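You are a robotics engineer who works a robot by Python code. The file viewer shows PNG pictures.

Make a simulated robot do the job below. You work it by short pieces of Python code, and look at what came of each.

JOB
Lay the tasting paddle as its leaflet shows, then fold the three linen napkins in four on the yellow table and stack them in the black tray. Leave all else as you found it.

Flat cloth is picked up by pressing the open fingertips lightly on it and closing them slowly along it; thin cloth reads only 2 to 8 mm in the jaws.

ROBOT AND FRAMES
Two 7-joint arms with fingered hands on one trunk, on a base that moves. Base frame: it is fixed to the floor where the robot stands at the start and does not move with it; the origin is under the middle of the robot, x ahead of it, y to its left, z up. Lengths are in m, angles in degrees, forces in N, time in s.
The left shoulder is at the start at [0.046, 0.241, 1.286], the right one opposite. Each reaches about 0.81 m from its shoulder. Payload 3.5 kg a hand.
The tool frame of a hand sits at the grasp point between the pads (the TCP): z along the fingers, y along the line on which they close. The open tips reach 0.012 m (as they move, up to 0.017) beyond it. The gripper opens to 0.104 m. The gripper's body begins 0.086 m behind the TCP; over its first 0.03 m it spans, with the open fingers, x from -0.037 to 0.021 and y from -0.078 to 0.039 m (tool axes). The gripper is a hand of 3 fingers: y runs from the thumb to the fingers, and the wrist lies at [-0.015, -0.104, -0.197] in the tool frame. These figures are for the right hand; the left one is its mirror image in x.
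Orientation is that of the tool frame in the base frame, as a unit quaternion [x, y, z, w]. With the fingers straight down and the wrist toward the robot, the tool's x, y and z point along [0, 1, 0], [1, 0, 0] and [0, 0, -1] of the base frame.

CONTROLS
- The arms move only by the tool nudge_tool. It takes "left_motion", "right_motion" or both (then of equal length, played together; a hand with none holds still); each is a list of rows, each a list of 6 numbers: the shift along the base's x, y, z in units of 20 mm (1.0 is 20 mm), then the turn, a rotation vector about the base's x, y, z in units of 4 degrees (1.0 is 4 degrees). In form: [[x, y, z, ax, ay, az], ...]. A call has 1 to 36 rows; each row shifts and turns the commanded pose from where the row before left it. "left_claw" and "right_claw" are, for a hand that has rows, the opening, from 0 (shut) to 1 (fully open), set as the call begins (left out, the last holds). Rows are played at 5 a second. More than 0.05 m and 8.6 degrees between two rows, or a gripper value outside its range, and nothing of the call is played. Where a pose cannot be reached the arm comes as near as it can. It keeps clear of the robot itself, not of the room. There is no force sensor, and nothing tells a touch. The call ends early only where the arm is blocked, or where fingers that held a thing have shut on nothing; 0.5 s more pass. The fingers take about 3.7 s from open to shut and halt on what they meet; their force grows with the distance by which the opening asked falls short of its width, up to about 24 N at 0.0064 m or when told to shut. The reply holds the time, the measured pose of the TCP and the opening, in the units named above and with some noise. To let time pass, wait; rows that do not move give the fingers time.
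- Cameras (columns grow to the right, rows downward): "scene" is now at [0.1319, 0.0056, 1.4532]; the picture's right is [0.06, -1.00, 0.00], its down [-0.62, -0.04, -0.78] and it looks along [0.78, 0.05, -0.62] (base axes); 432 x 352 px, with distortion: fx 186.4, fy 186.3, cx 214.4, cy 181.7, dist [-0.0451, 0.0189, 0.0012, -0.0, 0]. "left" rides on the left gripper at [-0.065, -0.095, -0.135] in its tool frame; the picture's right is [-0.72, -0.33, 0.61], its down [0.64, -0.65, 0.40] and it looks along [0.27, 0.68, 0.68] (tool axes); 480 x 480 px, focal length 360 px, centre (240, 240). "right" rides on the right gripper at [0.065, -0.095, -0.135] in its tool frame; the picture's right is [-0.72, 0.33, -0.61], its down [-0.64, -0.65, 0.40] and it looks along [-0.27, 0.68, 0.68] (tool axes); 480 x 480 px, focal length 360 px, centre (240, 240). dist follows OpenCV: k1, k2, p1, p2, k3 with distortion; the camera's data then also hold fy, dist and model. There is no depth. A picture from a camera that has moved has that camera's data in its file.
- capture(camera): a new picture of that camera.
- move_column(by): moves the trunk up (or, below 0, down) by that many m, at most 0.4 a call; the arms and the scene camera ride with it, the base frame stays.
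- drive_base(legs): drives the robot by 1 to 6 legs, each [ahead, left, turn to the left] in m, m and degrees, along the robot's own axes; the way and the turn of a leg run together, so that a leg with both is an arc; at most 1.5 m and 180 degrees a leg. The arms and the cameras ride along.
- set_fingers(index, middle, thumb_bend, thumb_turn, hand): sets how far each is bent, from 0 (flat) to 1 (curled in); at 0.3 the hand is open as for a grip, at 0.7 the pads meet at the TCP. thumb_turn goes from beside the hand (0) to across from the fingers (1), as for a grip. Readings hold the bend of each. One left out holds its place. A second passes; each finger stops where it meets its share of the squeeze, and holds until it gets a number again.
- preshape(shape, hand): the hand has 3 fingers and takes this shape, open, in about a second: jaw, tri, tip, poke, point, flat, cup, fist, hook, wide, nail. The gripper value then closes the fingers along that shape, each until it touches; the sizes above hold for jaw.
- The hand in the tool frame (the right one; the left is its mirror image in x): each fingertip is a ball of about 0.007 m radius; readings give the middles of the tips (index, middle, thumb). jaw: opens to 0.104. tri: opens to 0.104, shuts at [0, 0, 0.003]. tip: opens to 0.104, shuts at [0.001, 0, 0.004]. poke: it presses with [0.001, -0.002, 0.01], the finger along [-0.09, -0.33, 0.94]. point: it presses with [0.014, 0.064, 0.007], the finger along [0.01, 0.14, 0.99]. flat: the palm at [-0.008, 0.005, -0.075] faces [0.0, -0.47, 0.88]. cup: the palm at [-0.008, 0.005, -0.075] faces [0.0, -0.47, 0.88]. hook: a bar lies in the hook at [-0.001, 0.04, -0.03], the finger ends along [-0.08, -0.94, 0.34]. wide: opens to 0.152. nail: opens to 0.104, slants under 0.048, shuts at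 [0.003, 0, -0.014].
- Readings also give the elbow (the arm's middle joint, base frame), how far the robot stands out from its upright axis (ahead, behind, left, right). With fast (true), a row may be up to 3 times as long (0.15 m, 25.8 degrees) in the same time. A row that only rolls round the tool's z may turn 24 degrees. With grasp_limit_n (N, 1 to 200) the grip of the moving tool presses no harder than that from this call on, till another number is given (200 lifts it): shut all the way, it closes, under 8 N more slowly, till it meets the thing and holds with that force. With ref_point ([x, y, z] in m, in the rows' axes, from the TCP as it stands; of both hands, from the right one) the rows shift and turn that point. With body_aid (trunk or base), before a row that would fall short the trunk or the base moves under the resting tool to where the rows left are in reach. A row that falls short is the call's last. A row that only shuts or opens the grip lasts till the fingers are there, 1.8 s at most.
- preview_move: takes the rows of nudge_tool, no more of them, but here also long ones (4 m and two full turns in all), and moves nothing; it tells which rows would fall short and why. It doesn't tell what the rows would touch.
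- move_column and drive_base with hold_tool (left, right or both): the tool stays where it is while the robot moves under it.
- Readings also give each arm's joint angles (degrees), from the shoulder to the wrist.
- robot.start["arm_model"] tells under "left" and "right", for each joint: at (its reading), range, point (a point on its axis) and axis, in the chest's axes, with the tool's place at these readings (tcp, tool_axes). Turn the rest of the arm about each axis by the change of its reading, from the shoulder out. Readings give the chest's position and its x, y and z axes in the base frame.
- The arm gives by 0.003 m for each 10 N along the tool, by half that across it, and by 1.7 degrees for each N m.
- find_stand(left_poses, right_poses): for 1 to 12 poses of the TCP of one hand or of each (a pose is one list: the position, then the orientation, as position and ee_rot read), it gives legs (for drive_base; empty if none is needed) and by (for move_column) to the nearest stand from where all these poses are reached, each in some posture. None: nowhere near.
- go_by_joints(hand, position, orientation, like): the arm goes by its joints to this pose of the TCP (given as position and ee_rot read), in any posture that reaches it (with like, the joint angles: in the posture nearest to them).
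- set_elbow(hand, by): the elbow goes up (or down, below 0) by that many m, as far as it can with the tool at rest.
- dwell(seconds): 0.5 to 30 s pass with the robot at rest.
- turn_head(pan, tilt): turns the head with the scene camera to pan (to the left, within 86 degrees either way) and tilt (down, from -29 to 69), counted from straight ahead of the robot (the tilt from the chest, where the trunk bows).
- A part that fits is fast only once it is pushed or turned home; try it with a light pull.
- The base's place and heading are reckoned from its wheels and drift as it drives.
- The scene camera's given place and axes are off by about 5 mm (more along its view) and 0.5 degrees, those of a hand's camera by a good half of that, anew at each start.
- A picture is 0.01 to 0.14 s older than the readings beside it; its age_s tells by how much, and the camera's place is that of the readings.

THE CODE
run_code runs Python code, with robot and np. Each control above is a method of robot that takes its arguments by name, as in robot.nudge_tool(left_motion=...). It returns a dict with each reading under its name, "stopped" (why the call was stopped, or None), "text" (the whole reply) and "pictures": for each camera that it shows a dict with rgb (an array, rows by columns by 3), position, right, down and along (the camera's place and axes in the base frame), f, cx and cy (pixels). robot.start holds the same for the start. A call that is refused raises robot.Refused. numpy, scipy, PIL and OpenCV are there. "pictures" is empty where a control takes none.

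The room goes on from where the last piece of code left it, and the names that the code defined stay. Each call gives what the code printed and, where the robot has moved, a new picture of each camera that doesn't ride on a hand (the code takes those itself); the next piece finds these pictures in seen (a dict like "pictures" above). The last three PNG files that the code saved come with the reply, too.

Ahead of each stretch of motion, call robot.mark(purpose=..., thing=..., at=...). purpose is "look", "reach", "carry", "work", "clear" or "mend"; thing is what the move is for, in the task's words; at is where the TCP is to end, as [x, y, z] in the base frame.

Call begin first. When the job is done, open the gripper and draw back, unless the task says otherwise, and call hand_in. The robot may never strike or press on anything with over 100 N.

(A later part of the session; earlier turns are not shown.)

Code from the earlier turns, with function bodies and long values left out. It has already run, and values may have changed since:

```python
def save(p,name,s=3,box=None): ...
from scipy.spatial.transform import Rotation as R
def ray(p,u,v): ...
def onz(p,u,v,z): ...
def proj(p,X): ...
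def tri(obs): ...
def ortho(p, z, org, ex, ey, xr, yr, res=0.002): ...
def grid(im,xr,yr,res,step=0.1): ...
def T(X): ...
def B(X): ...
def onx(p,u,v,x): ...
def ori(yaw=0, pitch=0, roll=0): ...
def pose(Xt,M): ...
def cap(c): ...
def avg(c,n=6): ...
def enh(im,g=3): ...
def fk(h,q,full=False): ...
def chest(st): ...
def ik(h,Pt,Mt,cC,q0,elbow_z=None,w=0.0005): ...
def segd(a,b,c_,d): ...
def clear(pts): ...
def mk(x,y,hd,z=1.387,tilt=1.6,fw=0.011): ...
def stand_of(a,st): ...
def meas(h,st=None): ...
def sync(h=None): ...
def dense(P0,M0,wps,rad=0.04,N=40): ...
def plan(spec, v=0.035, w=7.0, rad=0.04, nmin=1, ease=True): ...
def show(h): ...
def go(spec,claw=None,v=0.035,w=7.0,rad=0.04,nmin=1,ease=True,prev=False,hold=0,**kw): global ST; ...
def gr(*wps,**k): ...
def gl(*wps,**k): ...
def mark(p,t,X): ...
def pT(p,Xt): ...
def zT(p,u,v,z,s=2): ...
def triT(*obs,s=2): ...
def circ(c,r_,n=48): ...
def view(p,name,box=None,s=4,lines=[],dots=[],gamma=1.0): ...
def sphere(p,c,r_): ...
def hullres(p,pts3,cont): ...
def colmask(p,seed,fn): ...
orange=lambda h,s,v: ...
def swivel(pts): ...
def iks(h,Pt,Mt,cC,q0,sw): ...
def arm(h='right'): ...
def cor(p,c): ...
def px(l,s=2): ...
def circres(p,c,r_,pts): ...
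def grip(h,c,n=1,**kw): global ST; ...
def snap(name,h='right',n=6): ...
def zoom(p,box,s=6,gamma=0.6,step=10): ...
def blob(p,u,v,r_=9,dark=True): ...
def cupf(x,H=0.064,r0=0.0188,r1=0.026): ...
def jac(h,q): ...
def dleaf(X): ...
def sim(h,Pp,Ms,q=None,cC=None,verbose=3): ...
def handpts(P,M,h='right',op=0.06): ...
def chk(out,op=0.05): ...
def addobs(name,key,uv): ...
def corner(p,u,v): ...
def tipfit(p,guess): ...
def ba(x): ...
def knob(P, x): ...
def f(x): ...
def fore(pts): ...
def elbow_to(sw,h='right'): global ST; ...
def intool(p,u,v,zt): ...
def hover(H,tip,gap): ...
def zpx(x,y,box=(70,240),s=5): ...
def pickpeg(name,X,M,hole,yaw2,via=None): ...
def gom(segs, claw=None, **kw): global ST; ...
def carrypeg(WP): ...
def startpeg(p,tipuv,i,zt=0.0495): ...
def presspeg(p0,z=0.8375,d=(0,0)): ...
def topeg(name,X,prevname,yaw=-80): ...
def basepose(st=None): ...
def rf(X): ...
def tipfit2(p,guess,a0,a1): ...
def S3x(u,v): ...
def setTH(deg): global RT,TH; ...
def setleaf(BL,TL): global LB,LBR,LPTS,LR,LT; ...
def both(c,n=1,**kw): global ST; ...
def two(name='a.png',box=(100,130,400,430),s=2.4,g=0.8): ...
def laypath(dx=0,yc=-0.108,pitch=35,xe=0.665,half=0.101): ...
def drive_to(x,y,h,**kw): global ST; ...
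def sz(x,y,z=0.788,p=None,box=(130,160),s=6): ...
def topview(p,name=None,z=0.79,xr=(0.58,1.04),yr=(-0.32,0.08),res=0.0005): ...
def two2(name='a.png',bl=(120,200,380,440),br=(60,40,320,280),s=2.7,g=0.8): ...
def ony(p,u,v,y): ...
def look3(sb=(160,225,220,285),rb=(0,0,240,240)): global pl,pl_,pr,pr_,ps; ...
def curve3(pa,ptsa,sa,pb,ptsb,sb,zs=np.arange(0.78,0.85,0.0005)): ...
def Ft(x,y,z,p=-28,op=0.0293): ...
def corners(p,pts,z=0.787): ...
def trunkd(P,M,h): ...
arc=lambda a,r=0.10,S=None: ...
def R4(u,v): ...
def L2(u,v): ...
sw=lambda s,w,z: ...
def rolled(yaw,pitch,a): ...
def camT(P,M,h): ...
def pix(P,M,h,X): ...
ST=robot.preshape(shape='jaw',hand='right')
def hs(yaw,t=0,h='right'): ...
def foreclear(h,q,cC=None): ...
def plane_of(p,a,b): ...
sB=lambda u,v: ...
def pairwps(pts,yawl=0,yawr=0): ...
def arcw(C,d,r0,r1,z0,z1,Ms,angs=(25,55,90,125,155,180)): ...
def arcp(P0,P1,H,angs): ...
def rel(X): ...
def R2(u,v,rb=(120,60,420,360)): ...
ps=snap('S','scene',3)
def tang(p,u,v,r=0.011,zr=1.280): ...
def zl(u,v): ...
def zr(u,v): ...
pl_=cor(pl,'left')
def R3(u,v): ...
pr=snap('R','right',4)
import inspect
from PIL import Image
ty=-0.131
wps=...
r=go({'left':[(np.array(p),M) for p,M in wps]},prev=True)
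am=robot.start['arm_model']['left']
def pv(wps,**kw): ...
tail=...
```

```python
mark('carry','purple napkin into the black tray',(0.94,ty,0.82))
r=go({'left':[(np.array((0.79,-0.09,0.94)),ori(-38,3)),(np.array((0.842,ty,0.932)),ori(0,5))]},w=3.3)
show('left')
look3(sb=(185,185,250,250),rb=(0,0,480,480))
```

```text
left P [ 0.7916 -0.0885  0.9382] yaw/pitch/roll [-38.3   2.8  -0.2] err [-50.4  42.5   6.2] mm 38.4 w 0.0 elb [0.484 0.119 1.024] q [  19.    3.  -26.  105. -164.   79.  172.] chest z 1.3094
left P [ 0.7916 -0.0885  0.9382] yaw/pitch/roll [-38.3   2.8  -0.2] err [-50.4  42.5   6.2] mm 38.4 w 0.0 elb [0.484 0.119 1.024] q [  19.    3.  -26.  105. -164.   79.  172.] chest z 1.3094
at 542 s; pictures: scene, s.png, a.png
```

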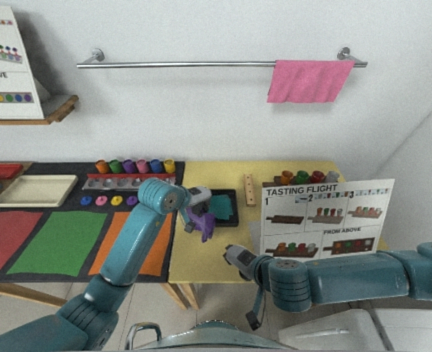

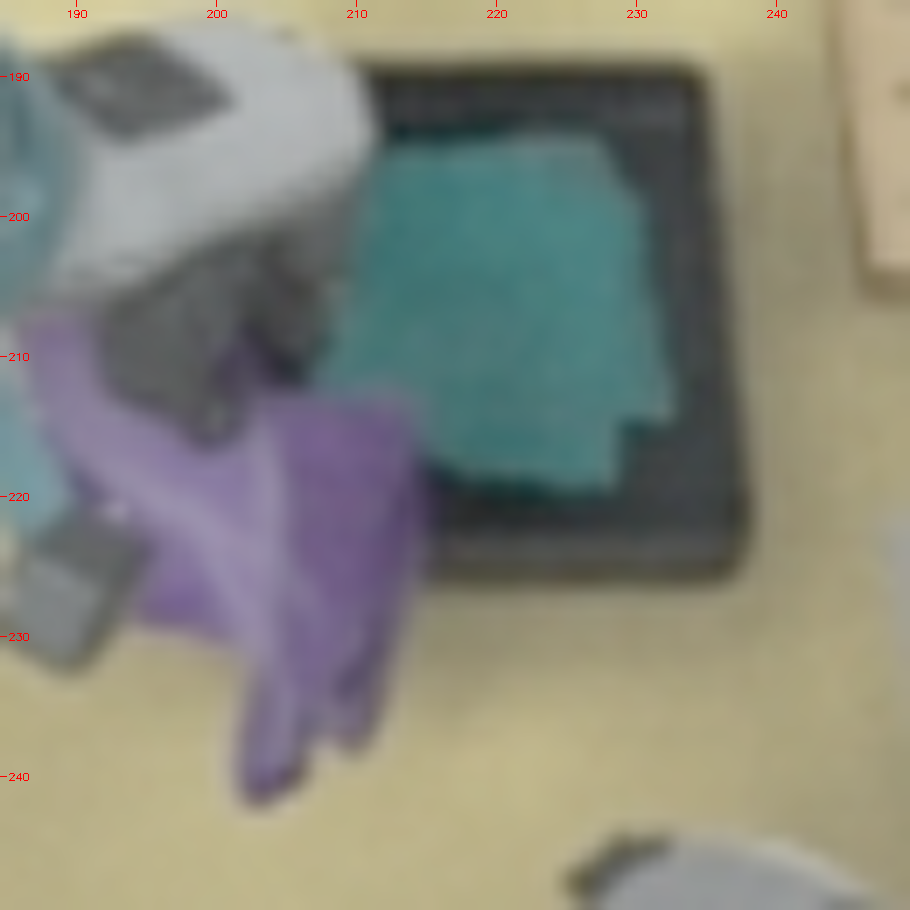

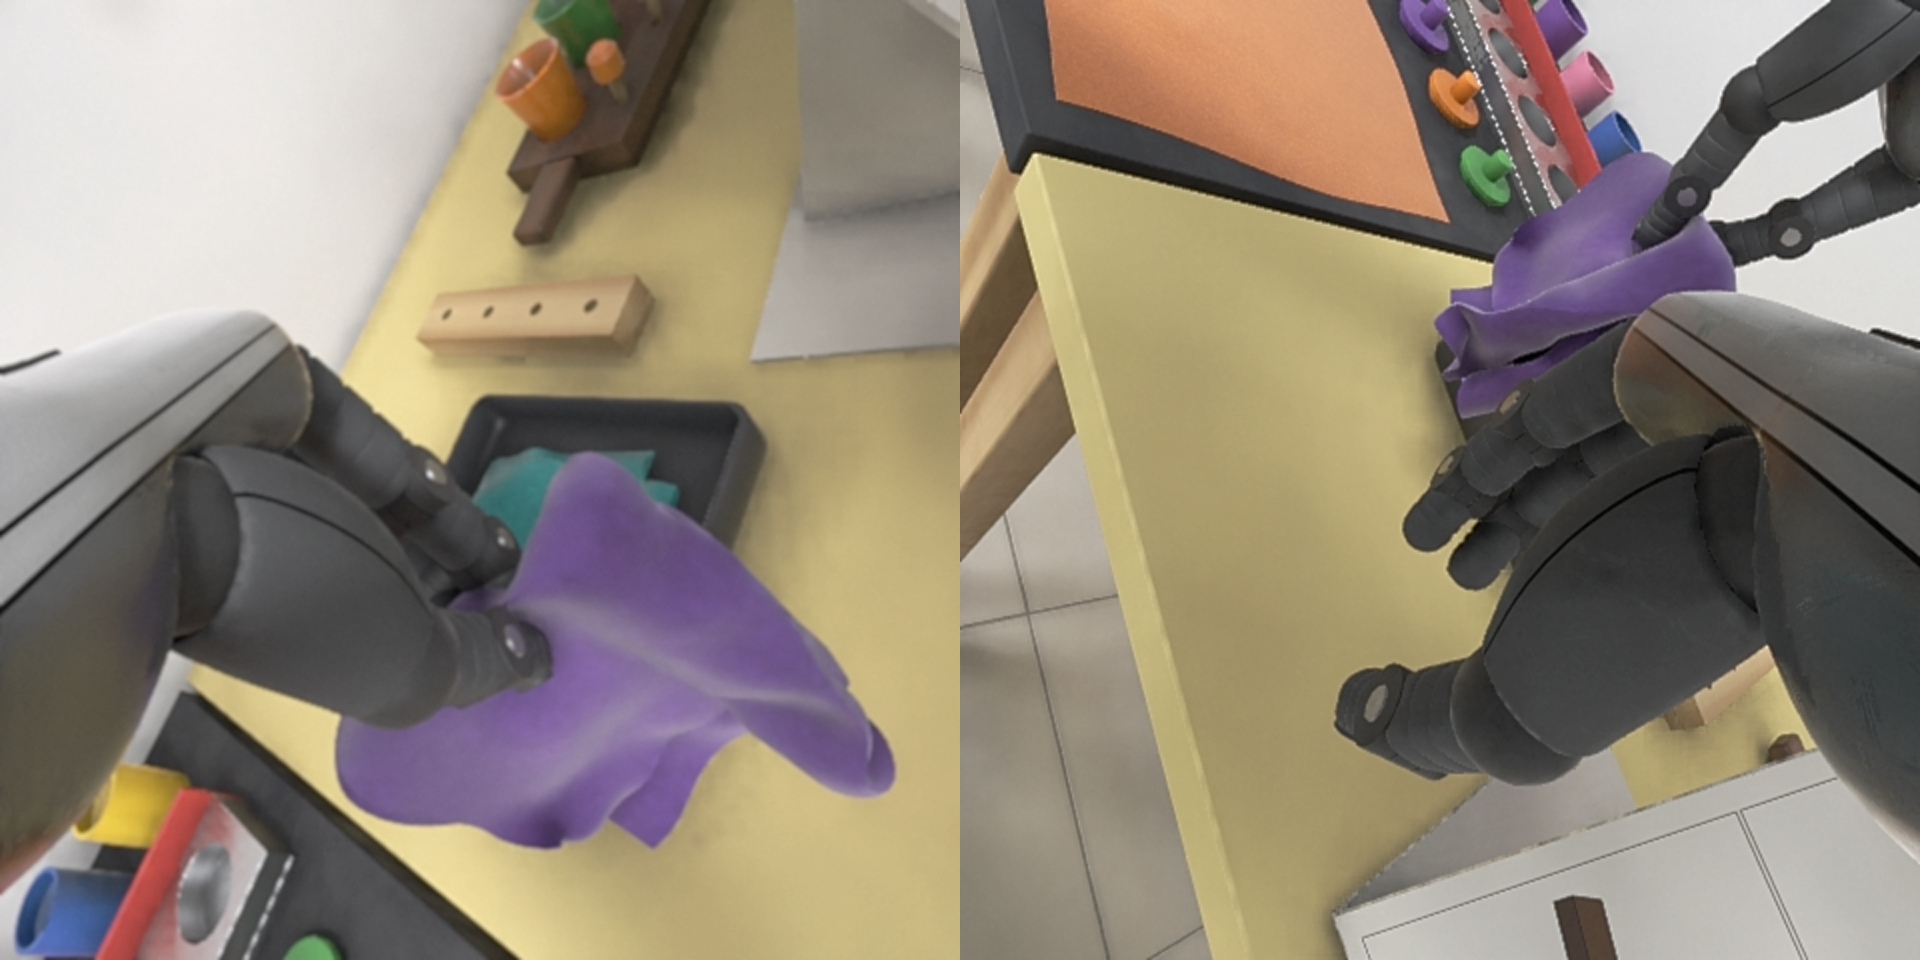

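```python
sync()
print(chest(ST))
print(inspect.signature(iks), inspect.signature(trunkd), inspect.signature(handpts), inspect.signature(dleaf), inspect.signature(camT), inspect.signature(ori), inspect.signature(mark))
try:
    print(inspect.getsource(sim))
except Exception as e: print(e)
import dis
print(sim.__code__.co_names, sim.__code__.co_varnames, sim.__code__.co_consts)
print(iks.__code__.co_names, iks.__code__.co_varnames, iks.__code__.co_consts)
print(basepose())
print([k for k in ST.keys()])
print(ST['text'])
```

```text
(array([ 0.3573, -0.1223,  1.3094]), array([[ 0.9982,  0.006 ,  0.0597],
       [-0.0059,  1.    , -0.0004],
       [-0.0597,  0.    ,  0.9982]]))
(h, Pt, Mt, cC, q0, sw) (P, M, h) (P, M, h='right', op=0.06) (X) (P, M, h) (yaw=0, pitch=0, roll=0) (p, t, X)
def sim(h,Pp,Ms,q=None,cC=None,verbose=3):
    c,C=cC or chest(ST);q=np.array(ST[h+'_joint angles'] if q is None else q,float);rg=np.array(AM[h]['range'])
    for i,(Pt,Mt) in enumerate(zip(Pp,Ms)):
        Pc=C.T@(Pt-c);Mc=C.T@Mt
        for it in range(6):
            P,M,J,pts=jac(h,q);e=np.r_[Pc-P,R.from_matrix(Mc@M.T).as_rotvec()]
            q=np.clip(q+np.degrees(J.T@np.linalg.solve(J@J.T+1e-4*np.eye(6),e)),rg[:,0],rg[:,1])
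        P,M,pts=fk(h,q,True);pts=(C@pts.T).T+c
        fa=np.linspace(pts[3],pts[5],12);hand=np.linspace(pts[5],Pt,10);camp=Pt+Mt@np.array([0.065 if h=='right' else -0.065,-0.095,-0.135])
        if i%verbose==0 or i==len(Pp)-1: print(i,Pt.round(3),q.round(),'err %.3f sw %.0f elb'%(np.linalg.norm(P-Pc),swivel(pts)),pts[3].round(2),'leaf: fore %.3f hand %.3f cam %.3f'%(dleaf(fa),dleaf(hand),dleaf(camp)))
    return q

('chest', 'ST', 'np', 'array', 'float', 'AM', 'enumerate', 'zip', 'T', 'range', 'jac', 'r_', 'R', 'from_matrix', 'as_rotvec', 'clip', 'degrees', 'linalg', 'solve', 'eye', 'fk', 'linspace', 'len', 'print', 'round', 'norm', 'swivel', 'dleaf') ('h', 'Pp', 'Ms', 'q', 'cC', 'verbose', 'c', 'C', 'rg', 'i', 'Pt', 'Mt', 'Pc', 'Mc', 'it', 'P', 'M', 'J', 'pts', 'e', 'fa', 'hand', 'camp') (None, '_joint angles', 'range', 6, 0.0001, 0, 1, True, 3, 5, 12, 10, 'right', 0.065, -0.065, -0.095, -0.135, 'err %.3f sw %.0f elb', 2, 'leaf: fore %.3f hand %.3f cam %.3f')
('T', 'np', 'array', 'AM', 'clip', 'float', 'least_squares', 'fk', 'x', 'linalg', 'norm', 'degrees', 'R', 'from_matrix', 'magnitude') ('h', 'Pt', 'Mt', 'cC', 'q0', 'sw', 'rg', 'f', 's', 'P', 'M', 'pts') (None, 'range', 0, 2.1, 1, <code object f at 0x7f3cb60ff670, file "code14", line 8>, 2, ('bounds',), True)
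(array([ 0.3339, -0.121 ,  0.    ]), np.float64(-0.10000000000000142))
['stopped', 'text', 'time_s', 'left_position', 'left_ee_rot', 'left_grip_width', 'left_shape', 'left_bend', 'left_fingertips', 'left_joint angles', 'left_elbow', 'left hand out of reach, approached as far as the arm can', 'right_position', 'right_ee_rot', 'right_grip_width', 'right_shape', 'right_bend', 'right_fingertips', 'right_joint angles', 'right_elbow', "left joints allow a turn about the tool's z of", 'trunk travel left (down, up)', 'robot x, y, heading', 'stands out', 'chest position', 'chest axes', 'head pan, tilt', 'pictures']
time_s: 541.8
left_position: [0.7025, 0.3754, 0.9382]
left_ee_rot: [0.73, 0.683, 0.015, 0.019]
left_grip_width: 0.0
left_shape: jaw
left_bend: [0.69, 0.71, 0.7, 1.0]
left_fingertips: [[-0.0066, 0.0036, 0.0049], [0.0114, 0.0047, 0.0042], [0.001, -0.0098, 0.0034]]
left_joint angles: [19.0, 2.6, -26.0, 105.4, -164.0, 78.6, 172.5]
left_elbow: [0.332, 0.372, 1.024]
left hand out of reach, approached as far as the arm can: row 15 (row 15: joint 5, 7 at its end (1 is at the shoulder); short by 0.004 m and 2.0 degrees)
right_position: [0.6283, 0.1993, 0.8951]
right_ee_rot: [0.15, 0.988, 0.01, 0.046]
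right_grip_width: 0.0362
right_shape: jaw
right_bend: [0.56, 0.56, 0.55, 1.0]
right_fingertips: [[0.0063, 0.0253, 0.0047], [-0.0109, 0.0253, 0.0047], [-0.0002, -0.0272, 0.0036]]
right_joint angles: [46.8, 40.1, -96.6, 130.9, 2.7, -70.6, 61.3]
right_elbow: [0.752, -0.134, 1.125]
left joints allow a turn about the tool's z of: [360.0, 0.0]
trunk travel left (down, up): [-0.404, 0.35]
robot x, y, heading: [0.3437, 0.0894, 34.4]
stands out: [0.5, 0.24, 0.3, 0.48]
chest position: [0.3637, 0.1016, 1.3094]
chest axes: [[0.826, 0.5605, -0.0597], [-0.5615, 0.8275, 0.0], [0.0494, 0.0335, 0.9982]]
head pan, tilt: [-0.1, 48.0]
at 542 s; pictures: none, as the robot has not moved
```

```python
def cCat(x,y,hd,z=None):
    c0,C0=chest(ST); b0,h0=basepose()
    Rz=R.from_euler('z',hd-h0,degrees=True).as_matrix()
    c=np.array([x,y,0])+Rz@(c0-b0); 
    if z is not None: c[2]=z
    return c,Rz@C0
q0=np.array(ST['left_joint angles'])
P0,M0=meas('left')
print(fk('left',q0,True)[2].round(3), swivel((chest(ST)[1]@fk('left',q0,True)[2].T).T+chest(ST)[0]))
r_=iks('left',P0,M0,chest(ST),q0,30)
print(r_)
```

```text
[[ 0.02   0.174  0.   ]
 [ 0.02   0.241  0.   ]
 [ 0.049  0.245 -0.085]
 [ 0.143  0.242 -0.277]
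 [ 0.224  0.201 -0.255]
 [ 0.364  0.119 -0.158]
 [ 0.394  0.097 -0.198]] -10.103907103899907
(array([  18.8665,    2.3018,  -24.3281,  104.861 , -162.    ,   78.5704,  170.    ]), np.float64(0.0018443097227044932), np.float64(1.563388708969323), array([[ 0.3783,  0.0511,  1.3082],
       [ 0.3787,  0.1181,  1.3082],
       [ 0.4028,  0.1216,  1.2211],
       [ 0.4843,  0.1178,  1.0242],
       [ 0.5679,  0.0791,  1.0407],
       [ 0.716 ,  0.001 ,  1.129 ],
       [ 0.7428, -0.0223,  1.0869]]))
at 542 s; pictures: none, as the robot has not moved
```

```python
def scan(h,P,M,cC,qs,sws):
    for sw in sws:
        out=[]
        for q in qs:
            s=iks(h,np.array(P,float),M,cC,np.array(q,float),sw)
            out.append('%s e%.3f/%.1f'%(s[0].round(),s[1],s[2]))
        print(sw,' | '.join(out))
qA=[19,3,-26,105,-150,70,150]; qB=[19,3,-26,105,16,-79,-8]
print('here yaw0'); scan('left',(0.92,ty,0.825),ori(0,8),chest(ST),[qA,qB],[-10,20,50,80,110])
print('here yaw-90'); scan('left',(0.905,-0.165,0.82),ori(-90,5),chest(ST),[qA,qB],[-10,20,50,80])
cP=cCat(0.42,-0.20,-18)
print('pink stand yaw-90'); scan('left',(0.91,-0.165,0.82),ori(-90,5),cP,[qA,qB],[-10,20,50,80,110])
print('pink stand yaw-90 start'); scan('left',(0.91,-0.08,0.92),ori(-90,3),cP,[qA,qB],[-10,20,50,80,110])
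print('pink stand yaw0'); scan('left',(0.92,ty,0.825),ori(0,8),cP,[qA,qB],[-10,20,50,80,110])
```

```text
here yaw0
-10 [  55.  -16.   -7.    4. -162.   10.  170.] e0.034/18.1 | [ 38. -14. -33.  43. -25. -45.  50.] e0.000/0.0
20 [  55.  -16.   -7.    4. -162.   10.  170.] e0.034/18.1 | [ 35. -21. -14.  43. -38. -40.  40.] e0.000/0.0
50 [  55.  -16.   -7.    4. -162.   10.  170.] e0.034/18.1 | [ 35. -21. -14.  43. -38. -40.  40.] e0.000/0.0
80 [  55.  -16.   -7.    4. -162.   10.  170.] e0.034/18.1 | [ 35. -21. -14.  43. -38. -40.  40.] e0.000/0.0
110 [  55.  -16.   -7.    4. -162.   10.  170.] e0.034/18.1 | [ 35. -21. -14.  43. -38. -40.  40.] e0.000/0.0
here yaw-90
-10 [  58.  -12.  -34.   11. -110.   51.   86.] e0.031/7.9 | [ 58. -13. -19.  11.  56. -53. -94.] e0.031/7.9
20 [  57.  -14.   -8.   11. -135.   54.   85.] e0.031/7.9 | [ 57. -16.   6.  11.  32. -54. -97.] e0.031/7.9
50 [  58.  -16.   14.   11. -155.   55.   82.] e0.031/7.9 | [ 58. -16.  13.  11.  26. -55. -98.] e0.031/7.9
80 [  58.  -17.   21.   11. -162.   55.   82.] e0.031/7.9 | [ 58. -16.  13.  11.  25. -55. -98.] e0.031/7.9
pink stand yaw-90
-10 [  19.    9.    1.   75. -131.   81.  102.] e0.000/0.0 | [ 19.   9.   1.  75.  49. -81. -78.] e0.000/0.0
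20 [  23.   -8.   26.   75. -154.   93.   87.] e0.000/0.0 | [ 23.  -8.  26.  75.  26. -93. -93.] e0.000/0.0
50 [  26.  -13.   35.   75. -162.   95.   81.] e0.000/0.0 | [  34.  -21.   51.   75.    3.  -97. -110.] e0.000/0.0
80 [  26.  -13.   35.   75. -162.   95.   81.] e0.000/0.0 | [  34.  -21.   51.   75.    3.  -97. -110.] e0.000/0.0
110 [  26.  -13.   35.   75. -162.   95.   81.] e0.000/0.0 | [  34.  -21.   51.   75.    3.  -97. -110.] e0.000/0.0
pink stand yaw-90 start
-10 [  18.   13.   13.   94. -129.  103.  108.] e0.000/0.0 | [  18.   13.   14.   94.   51. -103.  -72.] e0.000/0.0
20 [  23.    1.   26.   94. -144.  113.   98.] e0.000/0.0 | [  23.    1.   26.   94.   36. -113.  -82.] e0.000/0.0
50 [  23.    1.   26.   94. -144.  113.   98.] e0.000/0.0 | [  23.    1.   26.   94.   36. -113.  -82.] e0.000/0.0
80 [  23.    1.   26.   94. -144.  113.   98.] e0.000/0.0 | [  23.    1.   26.   94.   36. -113.  -82.] e0.000/0.0
110 [  23.    1.   26.   94. -144.  113.   98.] e0.000/0.0 | [  23.    1.   26.   94.   36. -113.  -82.] e0.000/0.0
pink stand yaw0
-10 [  -3.  -21.   24.  100. -162.   38.  149.] e0.020/16.1 | [  0.   8. -16. 101. -21. -59.  42.] e0.000/0.0
20 [  -3.  -21.   24.  100. -162.   38.  149.] e0.020/16.1 | [ -2. -14.   5. 101. -24. -50.  15.] e0.000/0.0
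50 [  -3.  -21.   24.  100. -162.   38.  149.] e0.020/16.1 | [ -1. -21.  11. 101. -24. -47.   6.] e0.000/0.0
80 [  -3.  -21.   24.  100. -162.   38.  149.] e0.020/16.1 | [ -1. -21.  11. 101. -24. -47.   6.] e0.000/0.0
110 [  -3.  -21.   24.  100. -162.   38.  149.] e0.020/16.1 | [ -1. -21.  11. 101. -24. -47.   6.] e0.000/0.0
at 542 s; pictures: none, as the robot has not moved
```

```python
import linecache,re
keys=sorted([k for k in linecache.cache if re.fullmatch(r'code\d+',str(k))],key=lambda s:int(s[4:]))
print(len(keys))
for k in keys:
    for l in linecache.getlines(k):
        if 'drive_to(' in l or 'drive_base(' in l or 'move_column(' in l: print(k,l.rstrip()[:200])
```

```text
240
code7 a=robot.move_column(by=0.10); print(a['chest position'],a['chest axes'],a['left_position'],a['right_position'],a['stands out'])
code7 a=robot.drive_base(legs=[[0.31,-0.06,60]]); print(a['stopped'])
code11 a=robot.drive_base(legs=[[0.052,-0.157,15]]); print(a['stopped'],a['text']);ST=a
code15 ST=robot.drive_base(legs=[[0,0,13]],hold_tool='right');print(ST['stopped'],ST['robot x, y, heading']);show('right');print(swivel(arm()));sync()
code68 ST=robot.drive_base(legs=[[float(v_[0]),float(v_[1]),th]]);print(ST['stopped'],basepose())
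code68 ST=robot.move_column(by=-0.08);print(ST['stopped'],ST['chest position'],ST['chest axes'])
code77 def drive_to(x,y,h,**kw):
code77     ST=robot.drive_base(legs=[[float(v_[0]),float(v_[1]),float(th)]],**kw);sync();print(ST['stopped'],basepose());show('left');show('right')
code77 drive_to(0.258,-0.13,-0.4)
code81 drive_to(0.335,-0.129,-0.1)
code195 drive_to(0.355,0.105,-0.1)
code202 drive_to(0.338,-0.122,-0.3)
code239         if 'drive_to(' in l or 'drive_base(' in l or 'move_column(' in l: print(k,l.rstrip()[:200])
at 542 s; pictures: none, as the robot has not moved
```

```python
print(robot.start['stands out'])
im=Image.fromarray(ps['rgb']).crop((120,260,400,352)).resize((1680,552),Image.LANCZOS); im.save('s.png')
```

```text
[0.6, 0.24, 0.4, 0.32]
at 542 s; pictures: s.png
```

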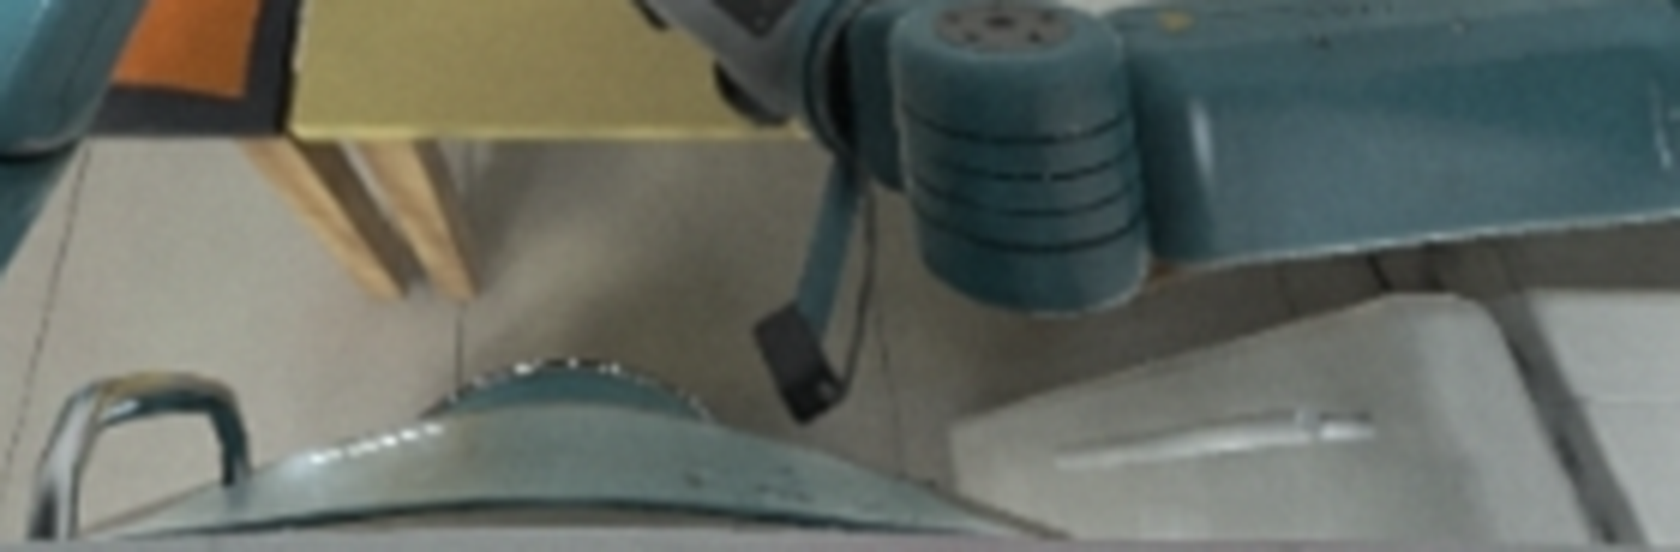

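```python
f=lambda u,v,z: zT(ps,120+u/6-0.5,260+v/6-0.5,z).round(3)
print('leg',f(440,300,0),f(475,298,0),'fridge',f(950,425,0.02),f(960,500,0.02),'base rim',f(570,358,0.0),f(570,358,0.24),f(430,410,0.24),f(715,418,0.24))
for st in [(0.385,-0.17,-10),(0.39,-0.18,-14),(0.40,-0.19,-16)]:
    cP=cCat(*st); print(st)
    scan('left',(0.908,-0.17,0.82),ori(-90,5),cP,[qA],[-50,-30,-10,10])
    scan('left',(0.908,-0.08,0.92),ori(-90,3),cP,[qA],[-50,-30,-10,10])
```

```text
leg [2.235 1.327 0.   ] [2.237 1.292 0.   ] fridge [2.016 0.73  0.02 ] [1.914 0.693 0.02 ] base rim [2.141 1.155 0.   ] [1.864 0.945 0.24 ] [1.802 1.038 0.24 ] [1.788 0.796 0.24 ]
(0.385, -0.17, -10)
-50 [ 46.  15. -50.  47. -96.  57. 104.] e0.000/0.0
-30 [  41.    9.  -30.   47. -113.   65.  102.] e0.000/0.0
-10 [  38.    2.  -12.   47. -129.   72.   97.] e0.000/0.0
10 [  38.   -5.    7.   47. -146.   78.   91.] e0.000/0.0
-50 [  42.   31.  -37.   75. -101.   73.  118.] e0.000/0.0
-30 [  36.   21.  -19.   75. -115.   85.  114.] e0.000/0.0
-10 [  33.   10.   -2.   75. -131.   96.  107.] e0.000/0.0
10 [  35.   -2.   14.   75. -148.  104.   97.] e0.000/0.0
(0.39, -0.18, -14)
-50 [ 39.  22. -44.  58. -99.  58. 109.] e0.000/0.0
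-30 [  34.   15.  -25.   58. -115.   67.  106.] e0.000/0.0
-10 [  31.    6.   -7.   58. -130.   76.  100.] e0.000/0.0
10 [  32.   -3.   11.   58. -146.   82.   92.] e0.000/0.0
-50 [  34.   36.  -29.   82. -101.   74.  119.] e0.000/0.0
-30 [  29.   25.  -11.   82. -115.   87.  115.] e0.000/0.0
-10 [  28.   12.    4.   82. -130.   99.  108.] e0.000/0.0
10 [  31.   -0.   19.   82. -147.  107.   97.] e0.000/0.0
(0.4, -0.19, -16)
-50 [  34.   27.  -40.   66. -102.   58.  112.] e0.000/0.0
-30 [  28.   18.  -21.   66. -116.   69.  108.] e0.000/0.0
-10 [  26.    8.   -3.   66. -131.   78.  101.] e0.000/0.0
10 [  27.   -3.   14.   66. -146.   86.   93.] e0.000/0.0
-50 [  28.   39.  -23.   87. -102.   75.  120.] e0.000/0.0
-30 [  24.   26.   -6.   87. -115.   89.  116.] e0.000/0.0
-10 [  24.   13.    9.   87. -130.  101.  108.] e0.000/0.0
10 [  28.    1.   23.   87. -147.  110.   97.] e0.000/0.0
at 542 s; pictures: none, as the robot has not moved
```

```python
f_=lambda u,v,z: zT(ps,120+u/6-0.5,260+v/6-0.5,z,1).round(3)
print('leg',f_(440,300,0),f_(475,298,0),'fridge',f_(950,425,0.02),f_(960,500,0.02),'base rim',f_(570,358,0.0),f_(570,358,0.1),f_(570,358,0.24),f_(430,410,0.24),f_(715,418,0.24))
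print('fridge top corner?',f_(1400,295,0.8),f_(1400,295,0.85), 'handle', f_(1300,425,0.75), f_(1060,465,0.35))
print('chest front',f_(570,400,1.3),f_(570,400,1.2),f_(570,400,1.1))
```

```text
leg [0.638 0.018 0.   ] [ 0.64  -0.021  0.   ] fridge [ 0.523 -0.513  0.02 ] [ 0.464 -0.509  0.02 ] base rim [ 0.585 -0.125  0.   ] [ 0.576 -0.125  0.1  ] [ 0.564 -0.124  0.24 ] [ 0.527 -0.002  0.24 ] [ 0.52 -0.25  0.24]
fridge top corner? [ 0.534 -0.54   0.8  ] [ 0.528 -0.508  0.85 ] handle [ 0.486 -0.492  0.75 ] [ 0.482 -0.503  0.35 ]
chest front [ 0.465 -0.123  1.3  ] [ 0.471 -0.123  1.2  ] [ 0.478 -0.123  1.1  ]
at 542 s; pictures: none, as the robot has not moved
```

```python
qR=np.array(ST['right_joint angles'])
for st in [(0.39,-0.18,-14),(0.40,-0.195,-16)]:
  for z in (None,1.39):
    cP=cCat(*st,z=z); print(st,z)
    for yw in (0,-10): scan('left',(1.104,-0.338,1.2905),ori(yw,29),cP,[qB],[-40,-20])
    for yw in (0,): scan('right',(1.104,-0.538,1.2905),ori(yw,29),cP,[[60,10,-20,50,0,-60,0]],[20,40])
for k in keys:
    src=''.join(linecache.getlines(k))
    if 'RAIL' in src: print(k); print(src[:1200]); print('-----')
```

```text
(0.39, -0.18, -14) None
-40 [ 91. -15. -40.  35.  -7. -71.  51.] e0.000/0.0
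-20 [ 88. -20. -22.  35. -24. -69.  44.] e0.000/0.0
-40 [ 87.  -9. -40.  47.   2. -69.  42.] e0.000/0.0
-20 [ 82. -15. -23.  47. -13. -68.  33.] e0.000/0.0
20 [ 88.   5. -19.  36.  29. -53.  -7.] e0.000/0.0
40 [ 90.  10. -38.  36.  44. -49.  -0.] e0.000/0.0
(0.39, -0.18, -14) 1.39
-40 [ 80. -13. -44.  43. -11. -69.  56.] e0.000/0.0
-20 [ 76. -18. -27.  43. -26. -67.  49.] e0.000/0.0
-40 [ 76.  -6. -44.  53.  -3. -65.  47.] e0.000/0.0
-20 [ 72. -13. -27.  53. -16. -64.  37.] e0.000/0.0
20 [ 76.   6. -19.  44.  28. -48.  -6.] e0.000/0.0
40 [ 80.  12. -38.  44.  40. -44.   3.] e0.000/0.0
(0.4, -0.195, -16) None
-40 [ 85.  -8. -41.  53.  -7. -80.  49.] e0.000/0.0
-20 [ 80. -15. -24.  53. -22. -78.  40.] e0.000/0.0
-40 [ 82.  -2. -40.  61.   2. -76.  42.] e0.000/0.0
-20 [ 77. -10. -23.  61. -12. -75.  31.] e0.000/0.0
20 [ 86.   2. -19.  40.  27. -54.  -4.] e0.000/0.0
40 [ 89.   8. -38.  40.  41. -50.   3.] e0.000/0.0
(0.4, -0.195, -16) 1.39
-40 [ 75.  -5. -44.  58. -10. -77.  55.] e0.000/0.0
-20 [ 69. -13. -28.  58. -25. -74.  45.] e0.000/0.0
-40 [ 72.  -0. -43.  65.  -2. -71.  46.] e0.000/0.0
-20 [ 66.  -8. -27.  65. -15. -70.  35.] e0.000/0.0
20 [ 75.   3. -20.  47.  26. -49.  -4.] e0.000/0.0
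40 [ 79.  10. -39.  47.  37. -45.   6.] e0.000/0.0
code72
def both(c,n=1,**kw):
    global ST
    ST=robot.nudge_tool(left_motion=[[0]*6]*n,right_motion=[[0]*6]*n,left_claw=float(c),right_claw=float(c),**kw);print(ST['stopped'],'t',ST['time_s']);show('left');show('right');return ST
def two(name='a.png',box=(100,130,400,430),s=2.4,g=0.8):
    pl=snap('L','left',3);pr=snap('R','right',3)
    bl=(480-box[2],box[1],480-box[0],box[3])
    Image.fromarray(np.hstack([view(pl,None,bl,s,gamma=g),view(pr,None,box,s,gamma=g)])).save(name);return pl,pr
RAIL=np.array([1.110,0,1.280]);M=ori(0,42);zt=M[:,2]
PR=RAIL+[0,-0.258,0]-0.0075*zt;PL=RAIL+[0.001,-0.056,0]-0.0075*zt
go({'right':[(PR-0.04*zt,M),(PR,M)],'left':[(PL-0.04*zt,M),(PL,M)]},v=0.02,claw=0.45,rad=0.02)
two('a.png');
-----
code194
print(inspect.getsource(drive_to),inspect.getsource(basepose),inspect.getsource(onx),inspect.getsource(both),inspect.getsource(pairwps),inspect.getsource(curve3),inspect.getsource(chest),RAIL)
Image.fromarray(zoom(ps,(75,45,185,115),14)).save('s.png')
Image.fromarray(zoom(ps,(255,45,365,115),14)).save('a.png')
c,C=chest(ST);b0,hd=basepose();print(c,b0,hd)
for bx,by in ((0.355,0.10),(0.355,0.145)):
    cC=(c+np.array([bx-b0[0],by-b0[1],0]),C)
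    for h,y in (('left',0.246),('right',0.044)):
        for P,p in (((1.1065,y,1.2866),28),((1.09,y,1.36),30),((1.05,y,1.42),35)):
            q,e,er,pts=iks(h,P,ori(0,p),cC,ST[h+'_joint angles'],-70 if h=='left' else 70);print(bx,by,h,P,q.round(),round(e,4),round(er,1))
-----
at 542 s; pictures: none, as the robot has not moved
```

```python
sync()
spec={'left':[(np.array((0.83,-0.08,0.942)),ori(-62,3)),(np.array((0.87,-0.072,0.944)),ori(-88,3))],
      'right':[(np.array((0.675,-0.22,1.10)),ori(28,8)),(np.array((0.827,-0.317,1.22)),ori(16,20))]}
out=go(spec,prev=True,v=0.04,w=4.5,rad=0.08)
for h in out:
    print(h,[round(dleaf(handpts(P,M,h,0.03)),3) for P,M in zip(out[h][1],out[h][2])])
    sim(h,out[h][1],out[h][2])
print([trunkd(P,M,'right')[1] for P,M in zip(out['right'][1],out['right'][2])])
```

```text
13 right hand would fall short: row 4, 5, 6, 7 (row 4: joint 4 at its end (1 is at the shoulder); short by 0.03 m and 2.0 degrees; another posture of the arm reaches the last pose; with body_aid the robot looks for a place from which the rows are in reach)
left fingertips at the last pose, as now bent (base frame): [[0.754, 0.426, 0.94], [0.77, 0.437, 0.941], [0.752, 0.442, 0.941]]
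right fingertips at the last pose, as now bent (base frame): [[0.872, 0.23, 1.225], [0.885, 0.219, 1.225], [0.845, 0.188, 1.208]]
left [np.float64(0.139), np.float64(0.14), np.float64(0.14), np.float64(0.141), np.float64(0.142), np.float64(0.143), np.float64(0.145), np.float64(0.147), np.float64(0.149), np.float64(0.151), np.float64(0.154), np.float64(0.157), np.float64(0.16), np.float64(0.161)]
0 [ 0.792 -0.089  0.938] [  19.    2.  -26.  105. -164.   79.  172.] err 0.001 sw -10 elb [0.48 0.12 1.02] leaf: fore 0.296 hand 0.183 cam 0.237
3 [ 0.809 -0.085  0.94 ] [  25.    5.  -25.   99. -152.   78.  161.] err 0.000 sw -14 elb [0.51 0.13 1.04] leaf: fore 0.302 hand 0.189 cam 0.249
6 [ 0.829 -0.08   0.942] [  32.    7.  -25.   89. -140.   78.  147.] err 0.000 sw -18 elb [0.54 0.14 1.06] leaf: fore 0.310 hand 0.198 cam 0.264
9 [ 0.849 -0.076  0.943] [  40.    7.  -25.   76. -129.   80.  131.] err 0.000 sw -21 elb [0.58 0.14 1.08] leaf: fore 0.320 hand 0.206 cam 0.278
12 [ 0.868 -0.072  0.944] [  49.    5.  -26.   60. -122.   83.  115.] err 0.000 sw -23 elb [0.61 0.13 1.11] leaf: fore 0.329 hand 0.215 cam 0.294
13 [ 0.87  -0.072  0.944] [  50.    4.  -26.   57. -121.   83.  113.] err 0.000 sw -23 elb [0.61 0.13 1.12] leaf: fore 0.330 hand 0.216 cam 0.296
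right [np.float64(0.098), np.float64(0.099), np.float64(0.101), np.float64(0.106), np.float64(0.113), np.float64(0.117), np.float64(0.118), np.float64(0.116), np.float64(0.12), np.float64(0.129), np.float64(0.144), np.float64(0.153), np.float64(0.165), np.float64(0.17)]
0 [ 0.631 -0.192  0.895] [ 47.  40. -97. 131.   3. -71.  61.] err 0.000 sw 70 elb [ 0.54 -0.54  1.12] leaf: fore 0.260 hand 0.115 cam 0.266
3 [ 0.651 -0.204  0.988] [ 55.  45. -88. 143.  15. -79.  63.] err 0.000 sw 73 elb [ 0.56 -0.56  1.16] leaf: fore 0.289 hand 0.132 cam 0.295
6 [ 0.683 -0.225  1.089] [ 67.  50. -74. 144.  36. -83.  65.] err 0.031 sw 76 elb [ 0.57 -0.58  1.22] leaf: fore 0.311 hand 0.148 cam 0.320
9 [ 0.747 -0.266  1.157] [ 74.  56. -65. 143.  47. -78.  60.] err 0.000 sw 77 elb [ 0.56 -0.6   1.26] leaf: fore 0.346 hand 0.141 cam 0.312
12 [ 0.818 -0.311  1.213] [ 79.  59. -60. 131.  51. -72.  53.] err 0.000 sw 75 elb [ 0.55 -0.61  1.28] leaf: fore 0.358 hand 0.178 cam 0.311
13 [ 0.827 -0.317  1.22 ] [ 79.  59. -60. 129.  51. -71.  52.] err 0.000 sw 75 elb [ 0.55 -0.61  1.28] leaf: fore 0.358 hand 0.185 cam 0.312
[np.float64(0.186), np.float64(0.19), np.float64(0.198), np.float64(0.206), np.float64(0.214), np.float64(0.225), np.float64(0.241), np.float64(0.258), np.float64(0.279), np.float64(0.303), np.float64(0.328), np.float64(0.353), np.float64(0.376), np.float64(0.385)]
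at 542 s; pictures: scene
```

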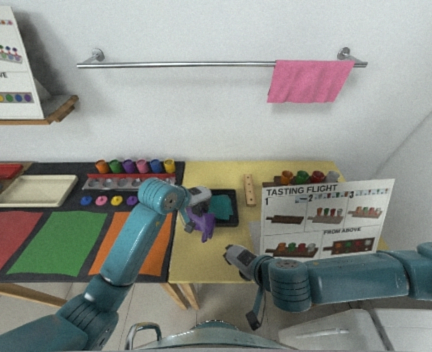

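```python
spec={'left':[(np.array((0.83,-0.08,0.942)),ori(-62,3)),(np.array((0.87,-0.072,0.944)),ori(-88,3))],
      'right':[(np.array((0.735,-0.205,1.06)),ori(26,4)),(np.array((0.85,-0.31,1.21)),ori(16,18))]}
out=go(spec,prev=True,v=0.04,w=4.5,rad=0.08)
h='right'
print([float(round(dleaf(handpts(P,M,h,0.03)),3)) for P,M in zip(out[h][1],out[h][2])])
sim(h,out[h][1],out[h][2])
print([float(round(np.linalg.norm(handpts(P,M,'right',0.03)[:,None]-handpts(P2,M2,'left',0.02)[None],axis=2).min(),3)) for P,M,P2,M2 in zip(out['right'][1],out['right'][2],out['left'][1],out['left'][2])])
```

```text
13 every row is in reach
left fingertips at the last pose, as now bent (base frame): [[0.754, 0.426, 0.94], [0.769, 0.437, 0.941], [0.752, 0.442, 0.941]]
right fingertips at the last pose, as now bent (base frame): [[0.887, 0.249, 1.214], [0.9, 0.238, 1.214], [0.86, 0.207, 1.199]]
[0.098, 0.096, 0.092, 0.088, 0.084, 0.078, 0.07, 0.065, 0.075, 0.097, 0.113, 0.133, 0.153, 0.161]
0 [ 0.631 -0.192  0.895] [ 47.  40. -97. 131.   3. -71.  61.] err 0.000 sw 70 elb [ 0.54 -0.54  1.12] leaf: fore 0.260 hand 0.115 cam 0.266
3 [ 0.678 -0.198  0.97 ] [ 56.  42. -88. 136.  18. -76.  62.] err 0.000 sw 74 elb [ 0.57 -0.54  1.16] leaf: fore 0.265 hand 0.109 cam 0.266
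6 [ 0.734 -0.213  1.055] [ 67.  44. -77. 134.  37. -79.  61.] err 0.000 sw 75 elb [ 0.59 -0.55  1.21] leaf: fore 0.279 hand 0.098 cam 0.262
9 [ 0.789 -0.255  1.131] [ 74.  50. -69. 131.  45. -76.  57.] err 0.000 sw 76 elb [ 0.58 -0.58  1.25] leaf: fore 0.311 hand 0.101 cam 0.268
12 [ 0.843 -0.304  1.201] [ 80.  55. -63. 124.  51. -71.  51.] err 0.000 sw 75 elb [ 0.57 -0.6   1.27] leaf: fore 0.340 hand 0.168 cam 0.292
13 [ 0.85 -0.31  1.21] [ 80.  55. -62. 123.  51. -71.  50.] err 0.000 sw 75 elb [ 0.56 -0.6   1.28] leaf: fore 0.343 hand 0.178 cam 0.296
[0.086, 0.082, 0.086, 0.103, 0.109, 0.1, 0.098, 0.099, 0.113, 0.137, 0.165, 0.196, 0.226, 0.237]
at 542 s; pictures: scene
```

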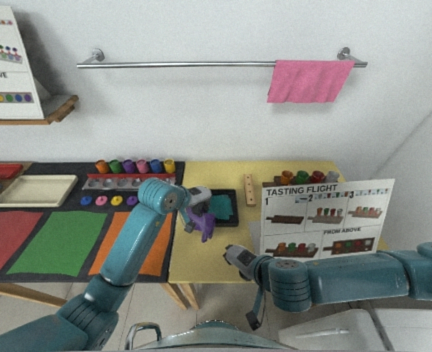

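```python
mark('carry','purple napkin into the black tray',(0.908,-0.165,0.824))
r=go(spec,v=0.04,w=4.5,rad=0.08,claw={'left':None,'right':0.45})
if not r['stopped'] and not any('out of reach' in k for k in r):
    drive_to(0.40,-0.195,-16,hold_tool='left')
    print(ST['text'])
look3(sb=(150,185,230,265),rb=(0,0,480,480))
```

```text
left P [ 0.8692 -0.0718  0.9445] yaw/pitch/roll [-87.6   3.3  -0.1] err [-0.8  0.2  0.5] mm 0.5 w 0.0 elb [0.62  0.147 1.128] q [  52.    9.  -36.   58. -112.   78.  115.] chest z 1.3102
right P [ 0.8492 -0.31    1.2093] yaw/pitch/roll [16.  18.  -0.2] err [-0.8  0.  -0.7] mm 0.2 w 0.0464 elb [ 0.565 -0.597  1.275] q [ 79.  55. -62. 123.  51. -72.  50.] chest z 1.3102
None (array([ 0.4038, -0.2001,  0.    ]), np.float64(-16.2))
left P [ 0.8685 -0.0682  0.9447] yaw/pitch/roll [-87.8   3.3   0. ] err [0. 0. 0.] mm 0.0 w 0.0 elb [0.643 0.193 1.097] q [  18.   43.  -16.  102. -102.   77.  128.] chest z 1.3098
right P [ 0.846  -0.514   1.2098] yaw/pitch/roll [ 0.4 18.  -0.2] err [0. 0. 0.] mm 0.0 w 0.0464 elb [ 0.496 -0.714  1.275] q [ 79.  55. -62. 123.  51. -72.  50.] chest z 1.3098
time_s: 548.9
left_position: [0.7544, 0.4357, 0.9447]
left_ee_rot: [0.949, 0.315, 0.009, 0.027]
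left_grip_width: 0.0
left_shape: jaw
left_bend: [0.68, 0.71, 0.7, 1.0]
left_fingertips: [[-0.0069, 0.0047, 0.0048], [0.0114, 0.0047, 0.0042], [0.001, -0.0098, 0.0034]]
left_joint angles: [18.4, 42.9, -16.0, 101.6, -102.5, 76.7, 127.7]
left_elbow: [0.421, 0.523, 1.097]
right_position: [0.9883, 0.0556, 1.2098]
right_ee_rot: [0.457, 0.876, 0.138, 0.074]
right_grip_width: 0.0464
right_shape: jaw
right_bend: [0.52, 0.52, 0.52, 1.0]
right_fingertips: [[0.0062, 0.0302, 0.0028], [-0.0103, 0.0312, 0.0041], [0.0001, -0.0304, 0.0027]]
right_joint angles: [79.4, 55.0, -61.5, 122.8, 50.9, -71.6, 49.8]
right_elbow: [0.813, -0.308, 1.275]
trunk travel left (down, up): [-0.404, 0.35]
robot x, y, heading: [0.4461, 0.0638, 18.3]
stands out: [0.57, 0.24, 0.52, 0.54]
chest position: [0.4617, 0.0728, 1.3098]
chest axes: [[0.946, 0.3188, -0.0592], [-0.3193, 0.9476, -0.0001], [0.0561, 0.019, 0.9982]]
head pan, tilt: [-0.1, 48.0]
at 549 s; pictures: scene, s.png, a.png
```

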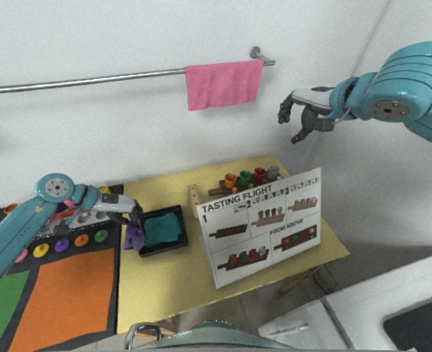

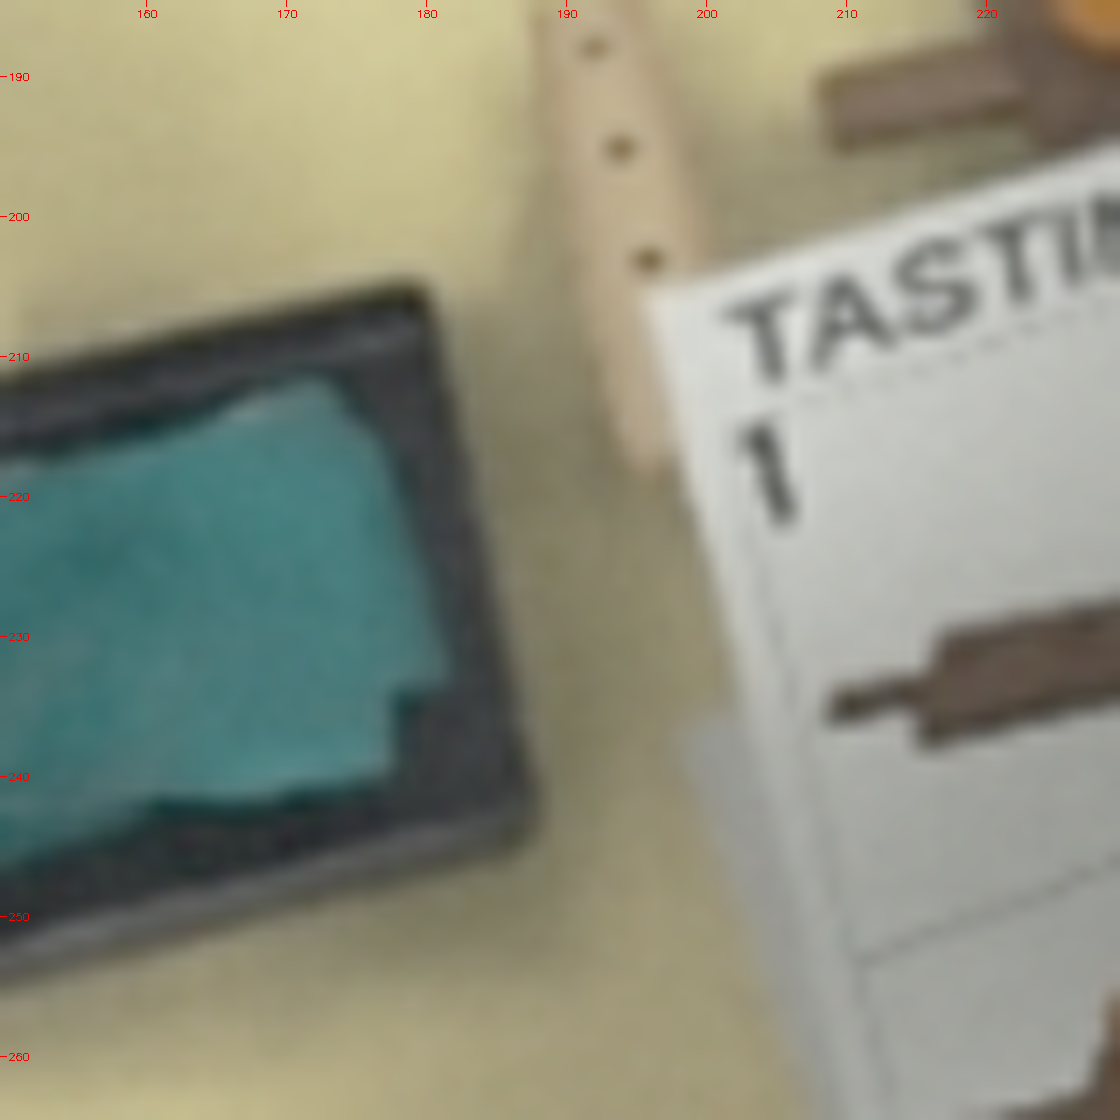

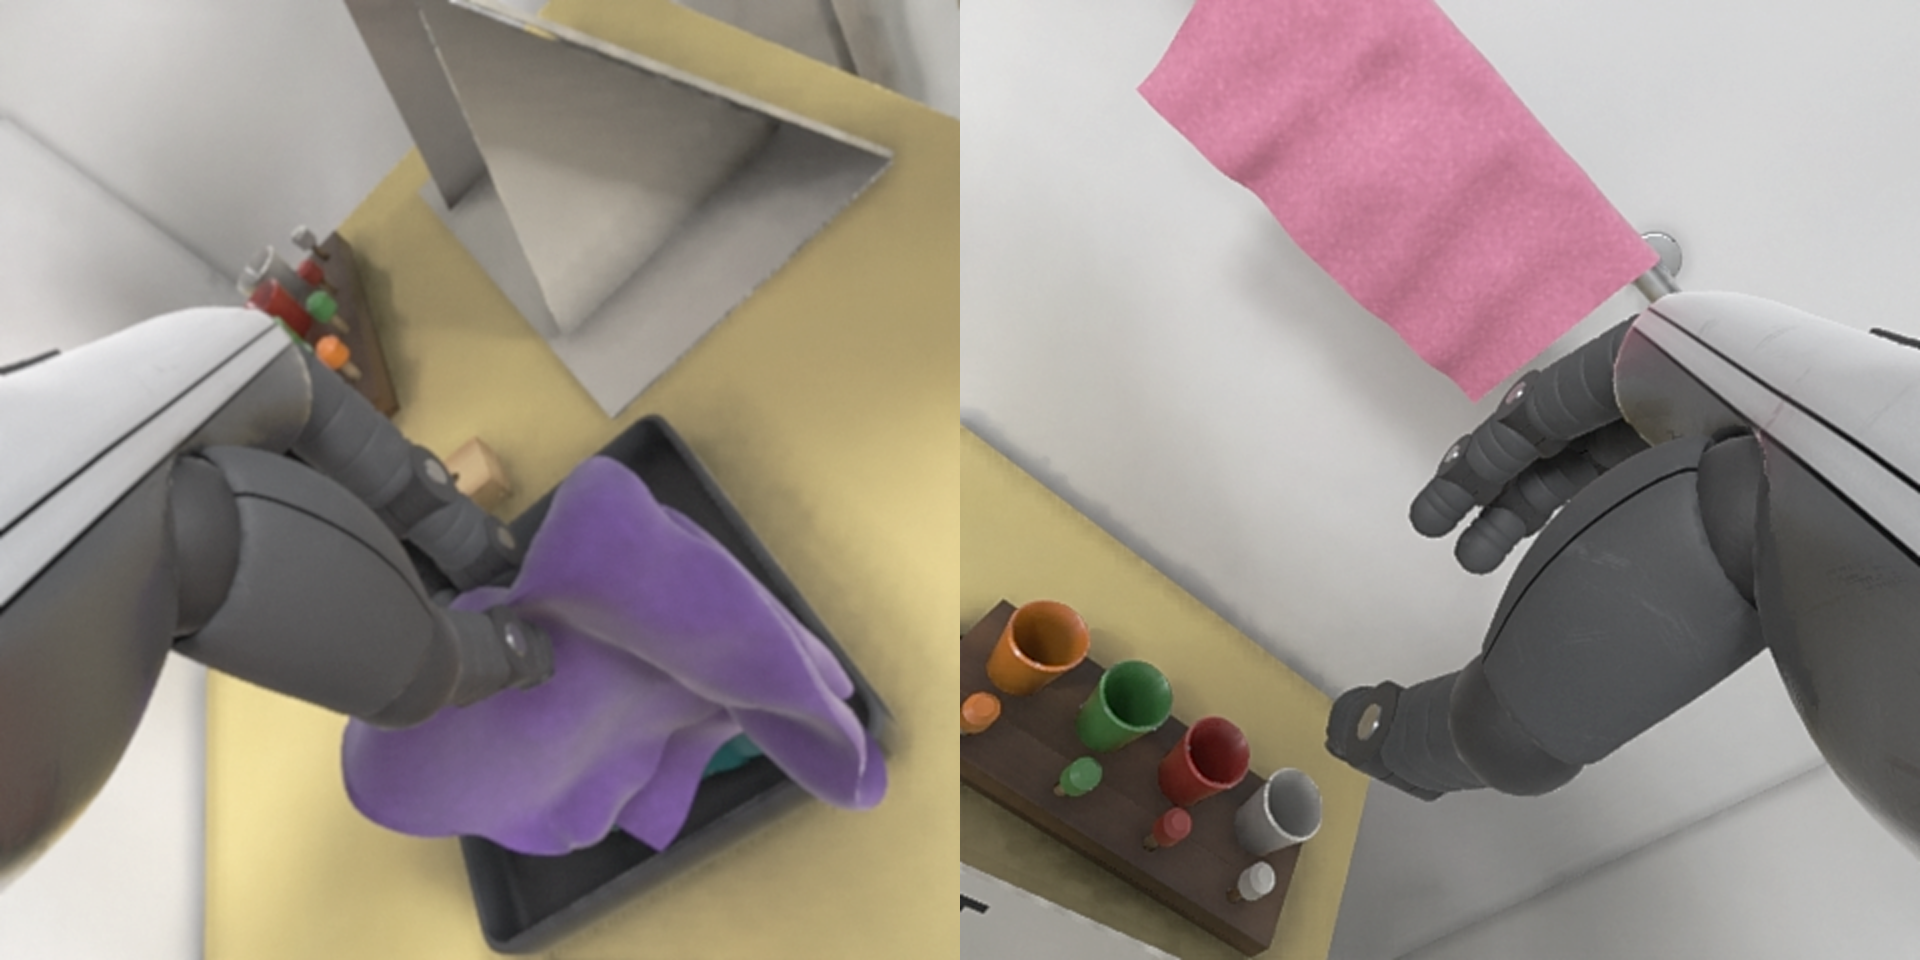

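```python
Image.fromarray(zoom(ps,(115,195,195,265),14)).save('s.png')
print('scene rim',zT(ps,180,204.5,0.81,1).round(3),zT(ps,188,244,0.81,1).round(3))
corners(pl_,{'front right':(655,414),'back left':(490,950),'front left':(893,728)},0.808)
corners(pl_,{'leaf front-left':(892,156),'leaf back-left':(612,416)},0.783)
tv=topview(ps,None,z=0.805,xr=(0.78,1.04),yr=(-0.26,0.02),res=0.0003)
tv2=topview(pl_,None,z=0.808,xr=(0.78,1.04),yr=(-0.26,0.02),res=0.0003)
Image.fromarray(np.hstack([tv,tv2])).save('a.png')
```

```text
scene rim [ 0.994 -0.214  0.81 ] [ 0.813 -0.214  0.81 ]
front right [ 0.8229 -0.2168  0.808 ]
back left [ 0.9961 -0.0479  0.808 ]
front left [ 0.8218 -0.045   0.808 ]
leaf front-left [ 0.6568 -0.2763  0.783 ]
leaf back-left [ 0.8444 -0.2598  0.783 ]
at 549 s; pictures: s.png, a.png
```

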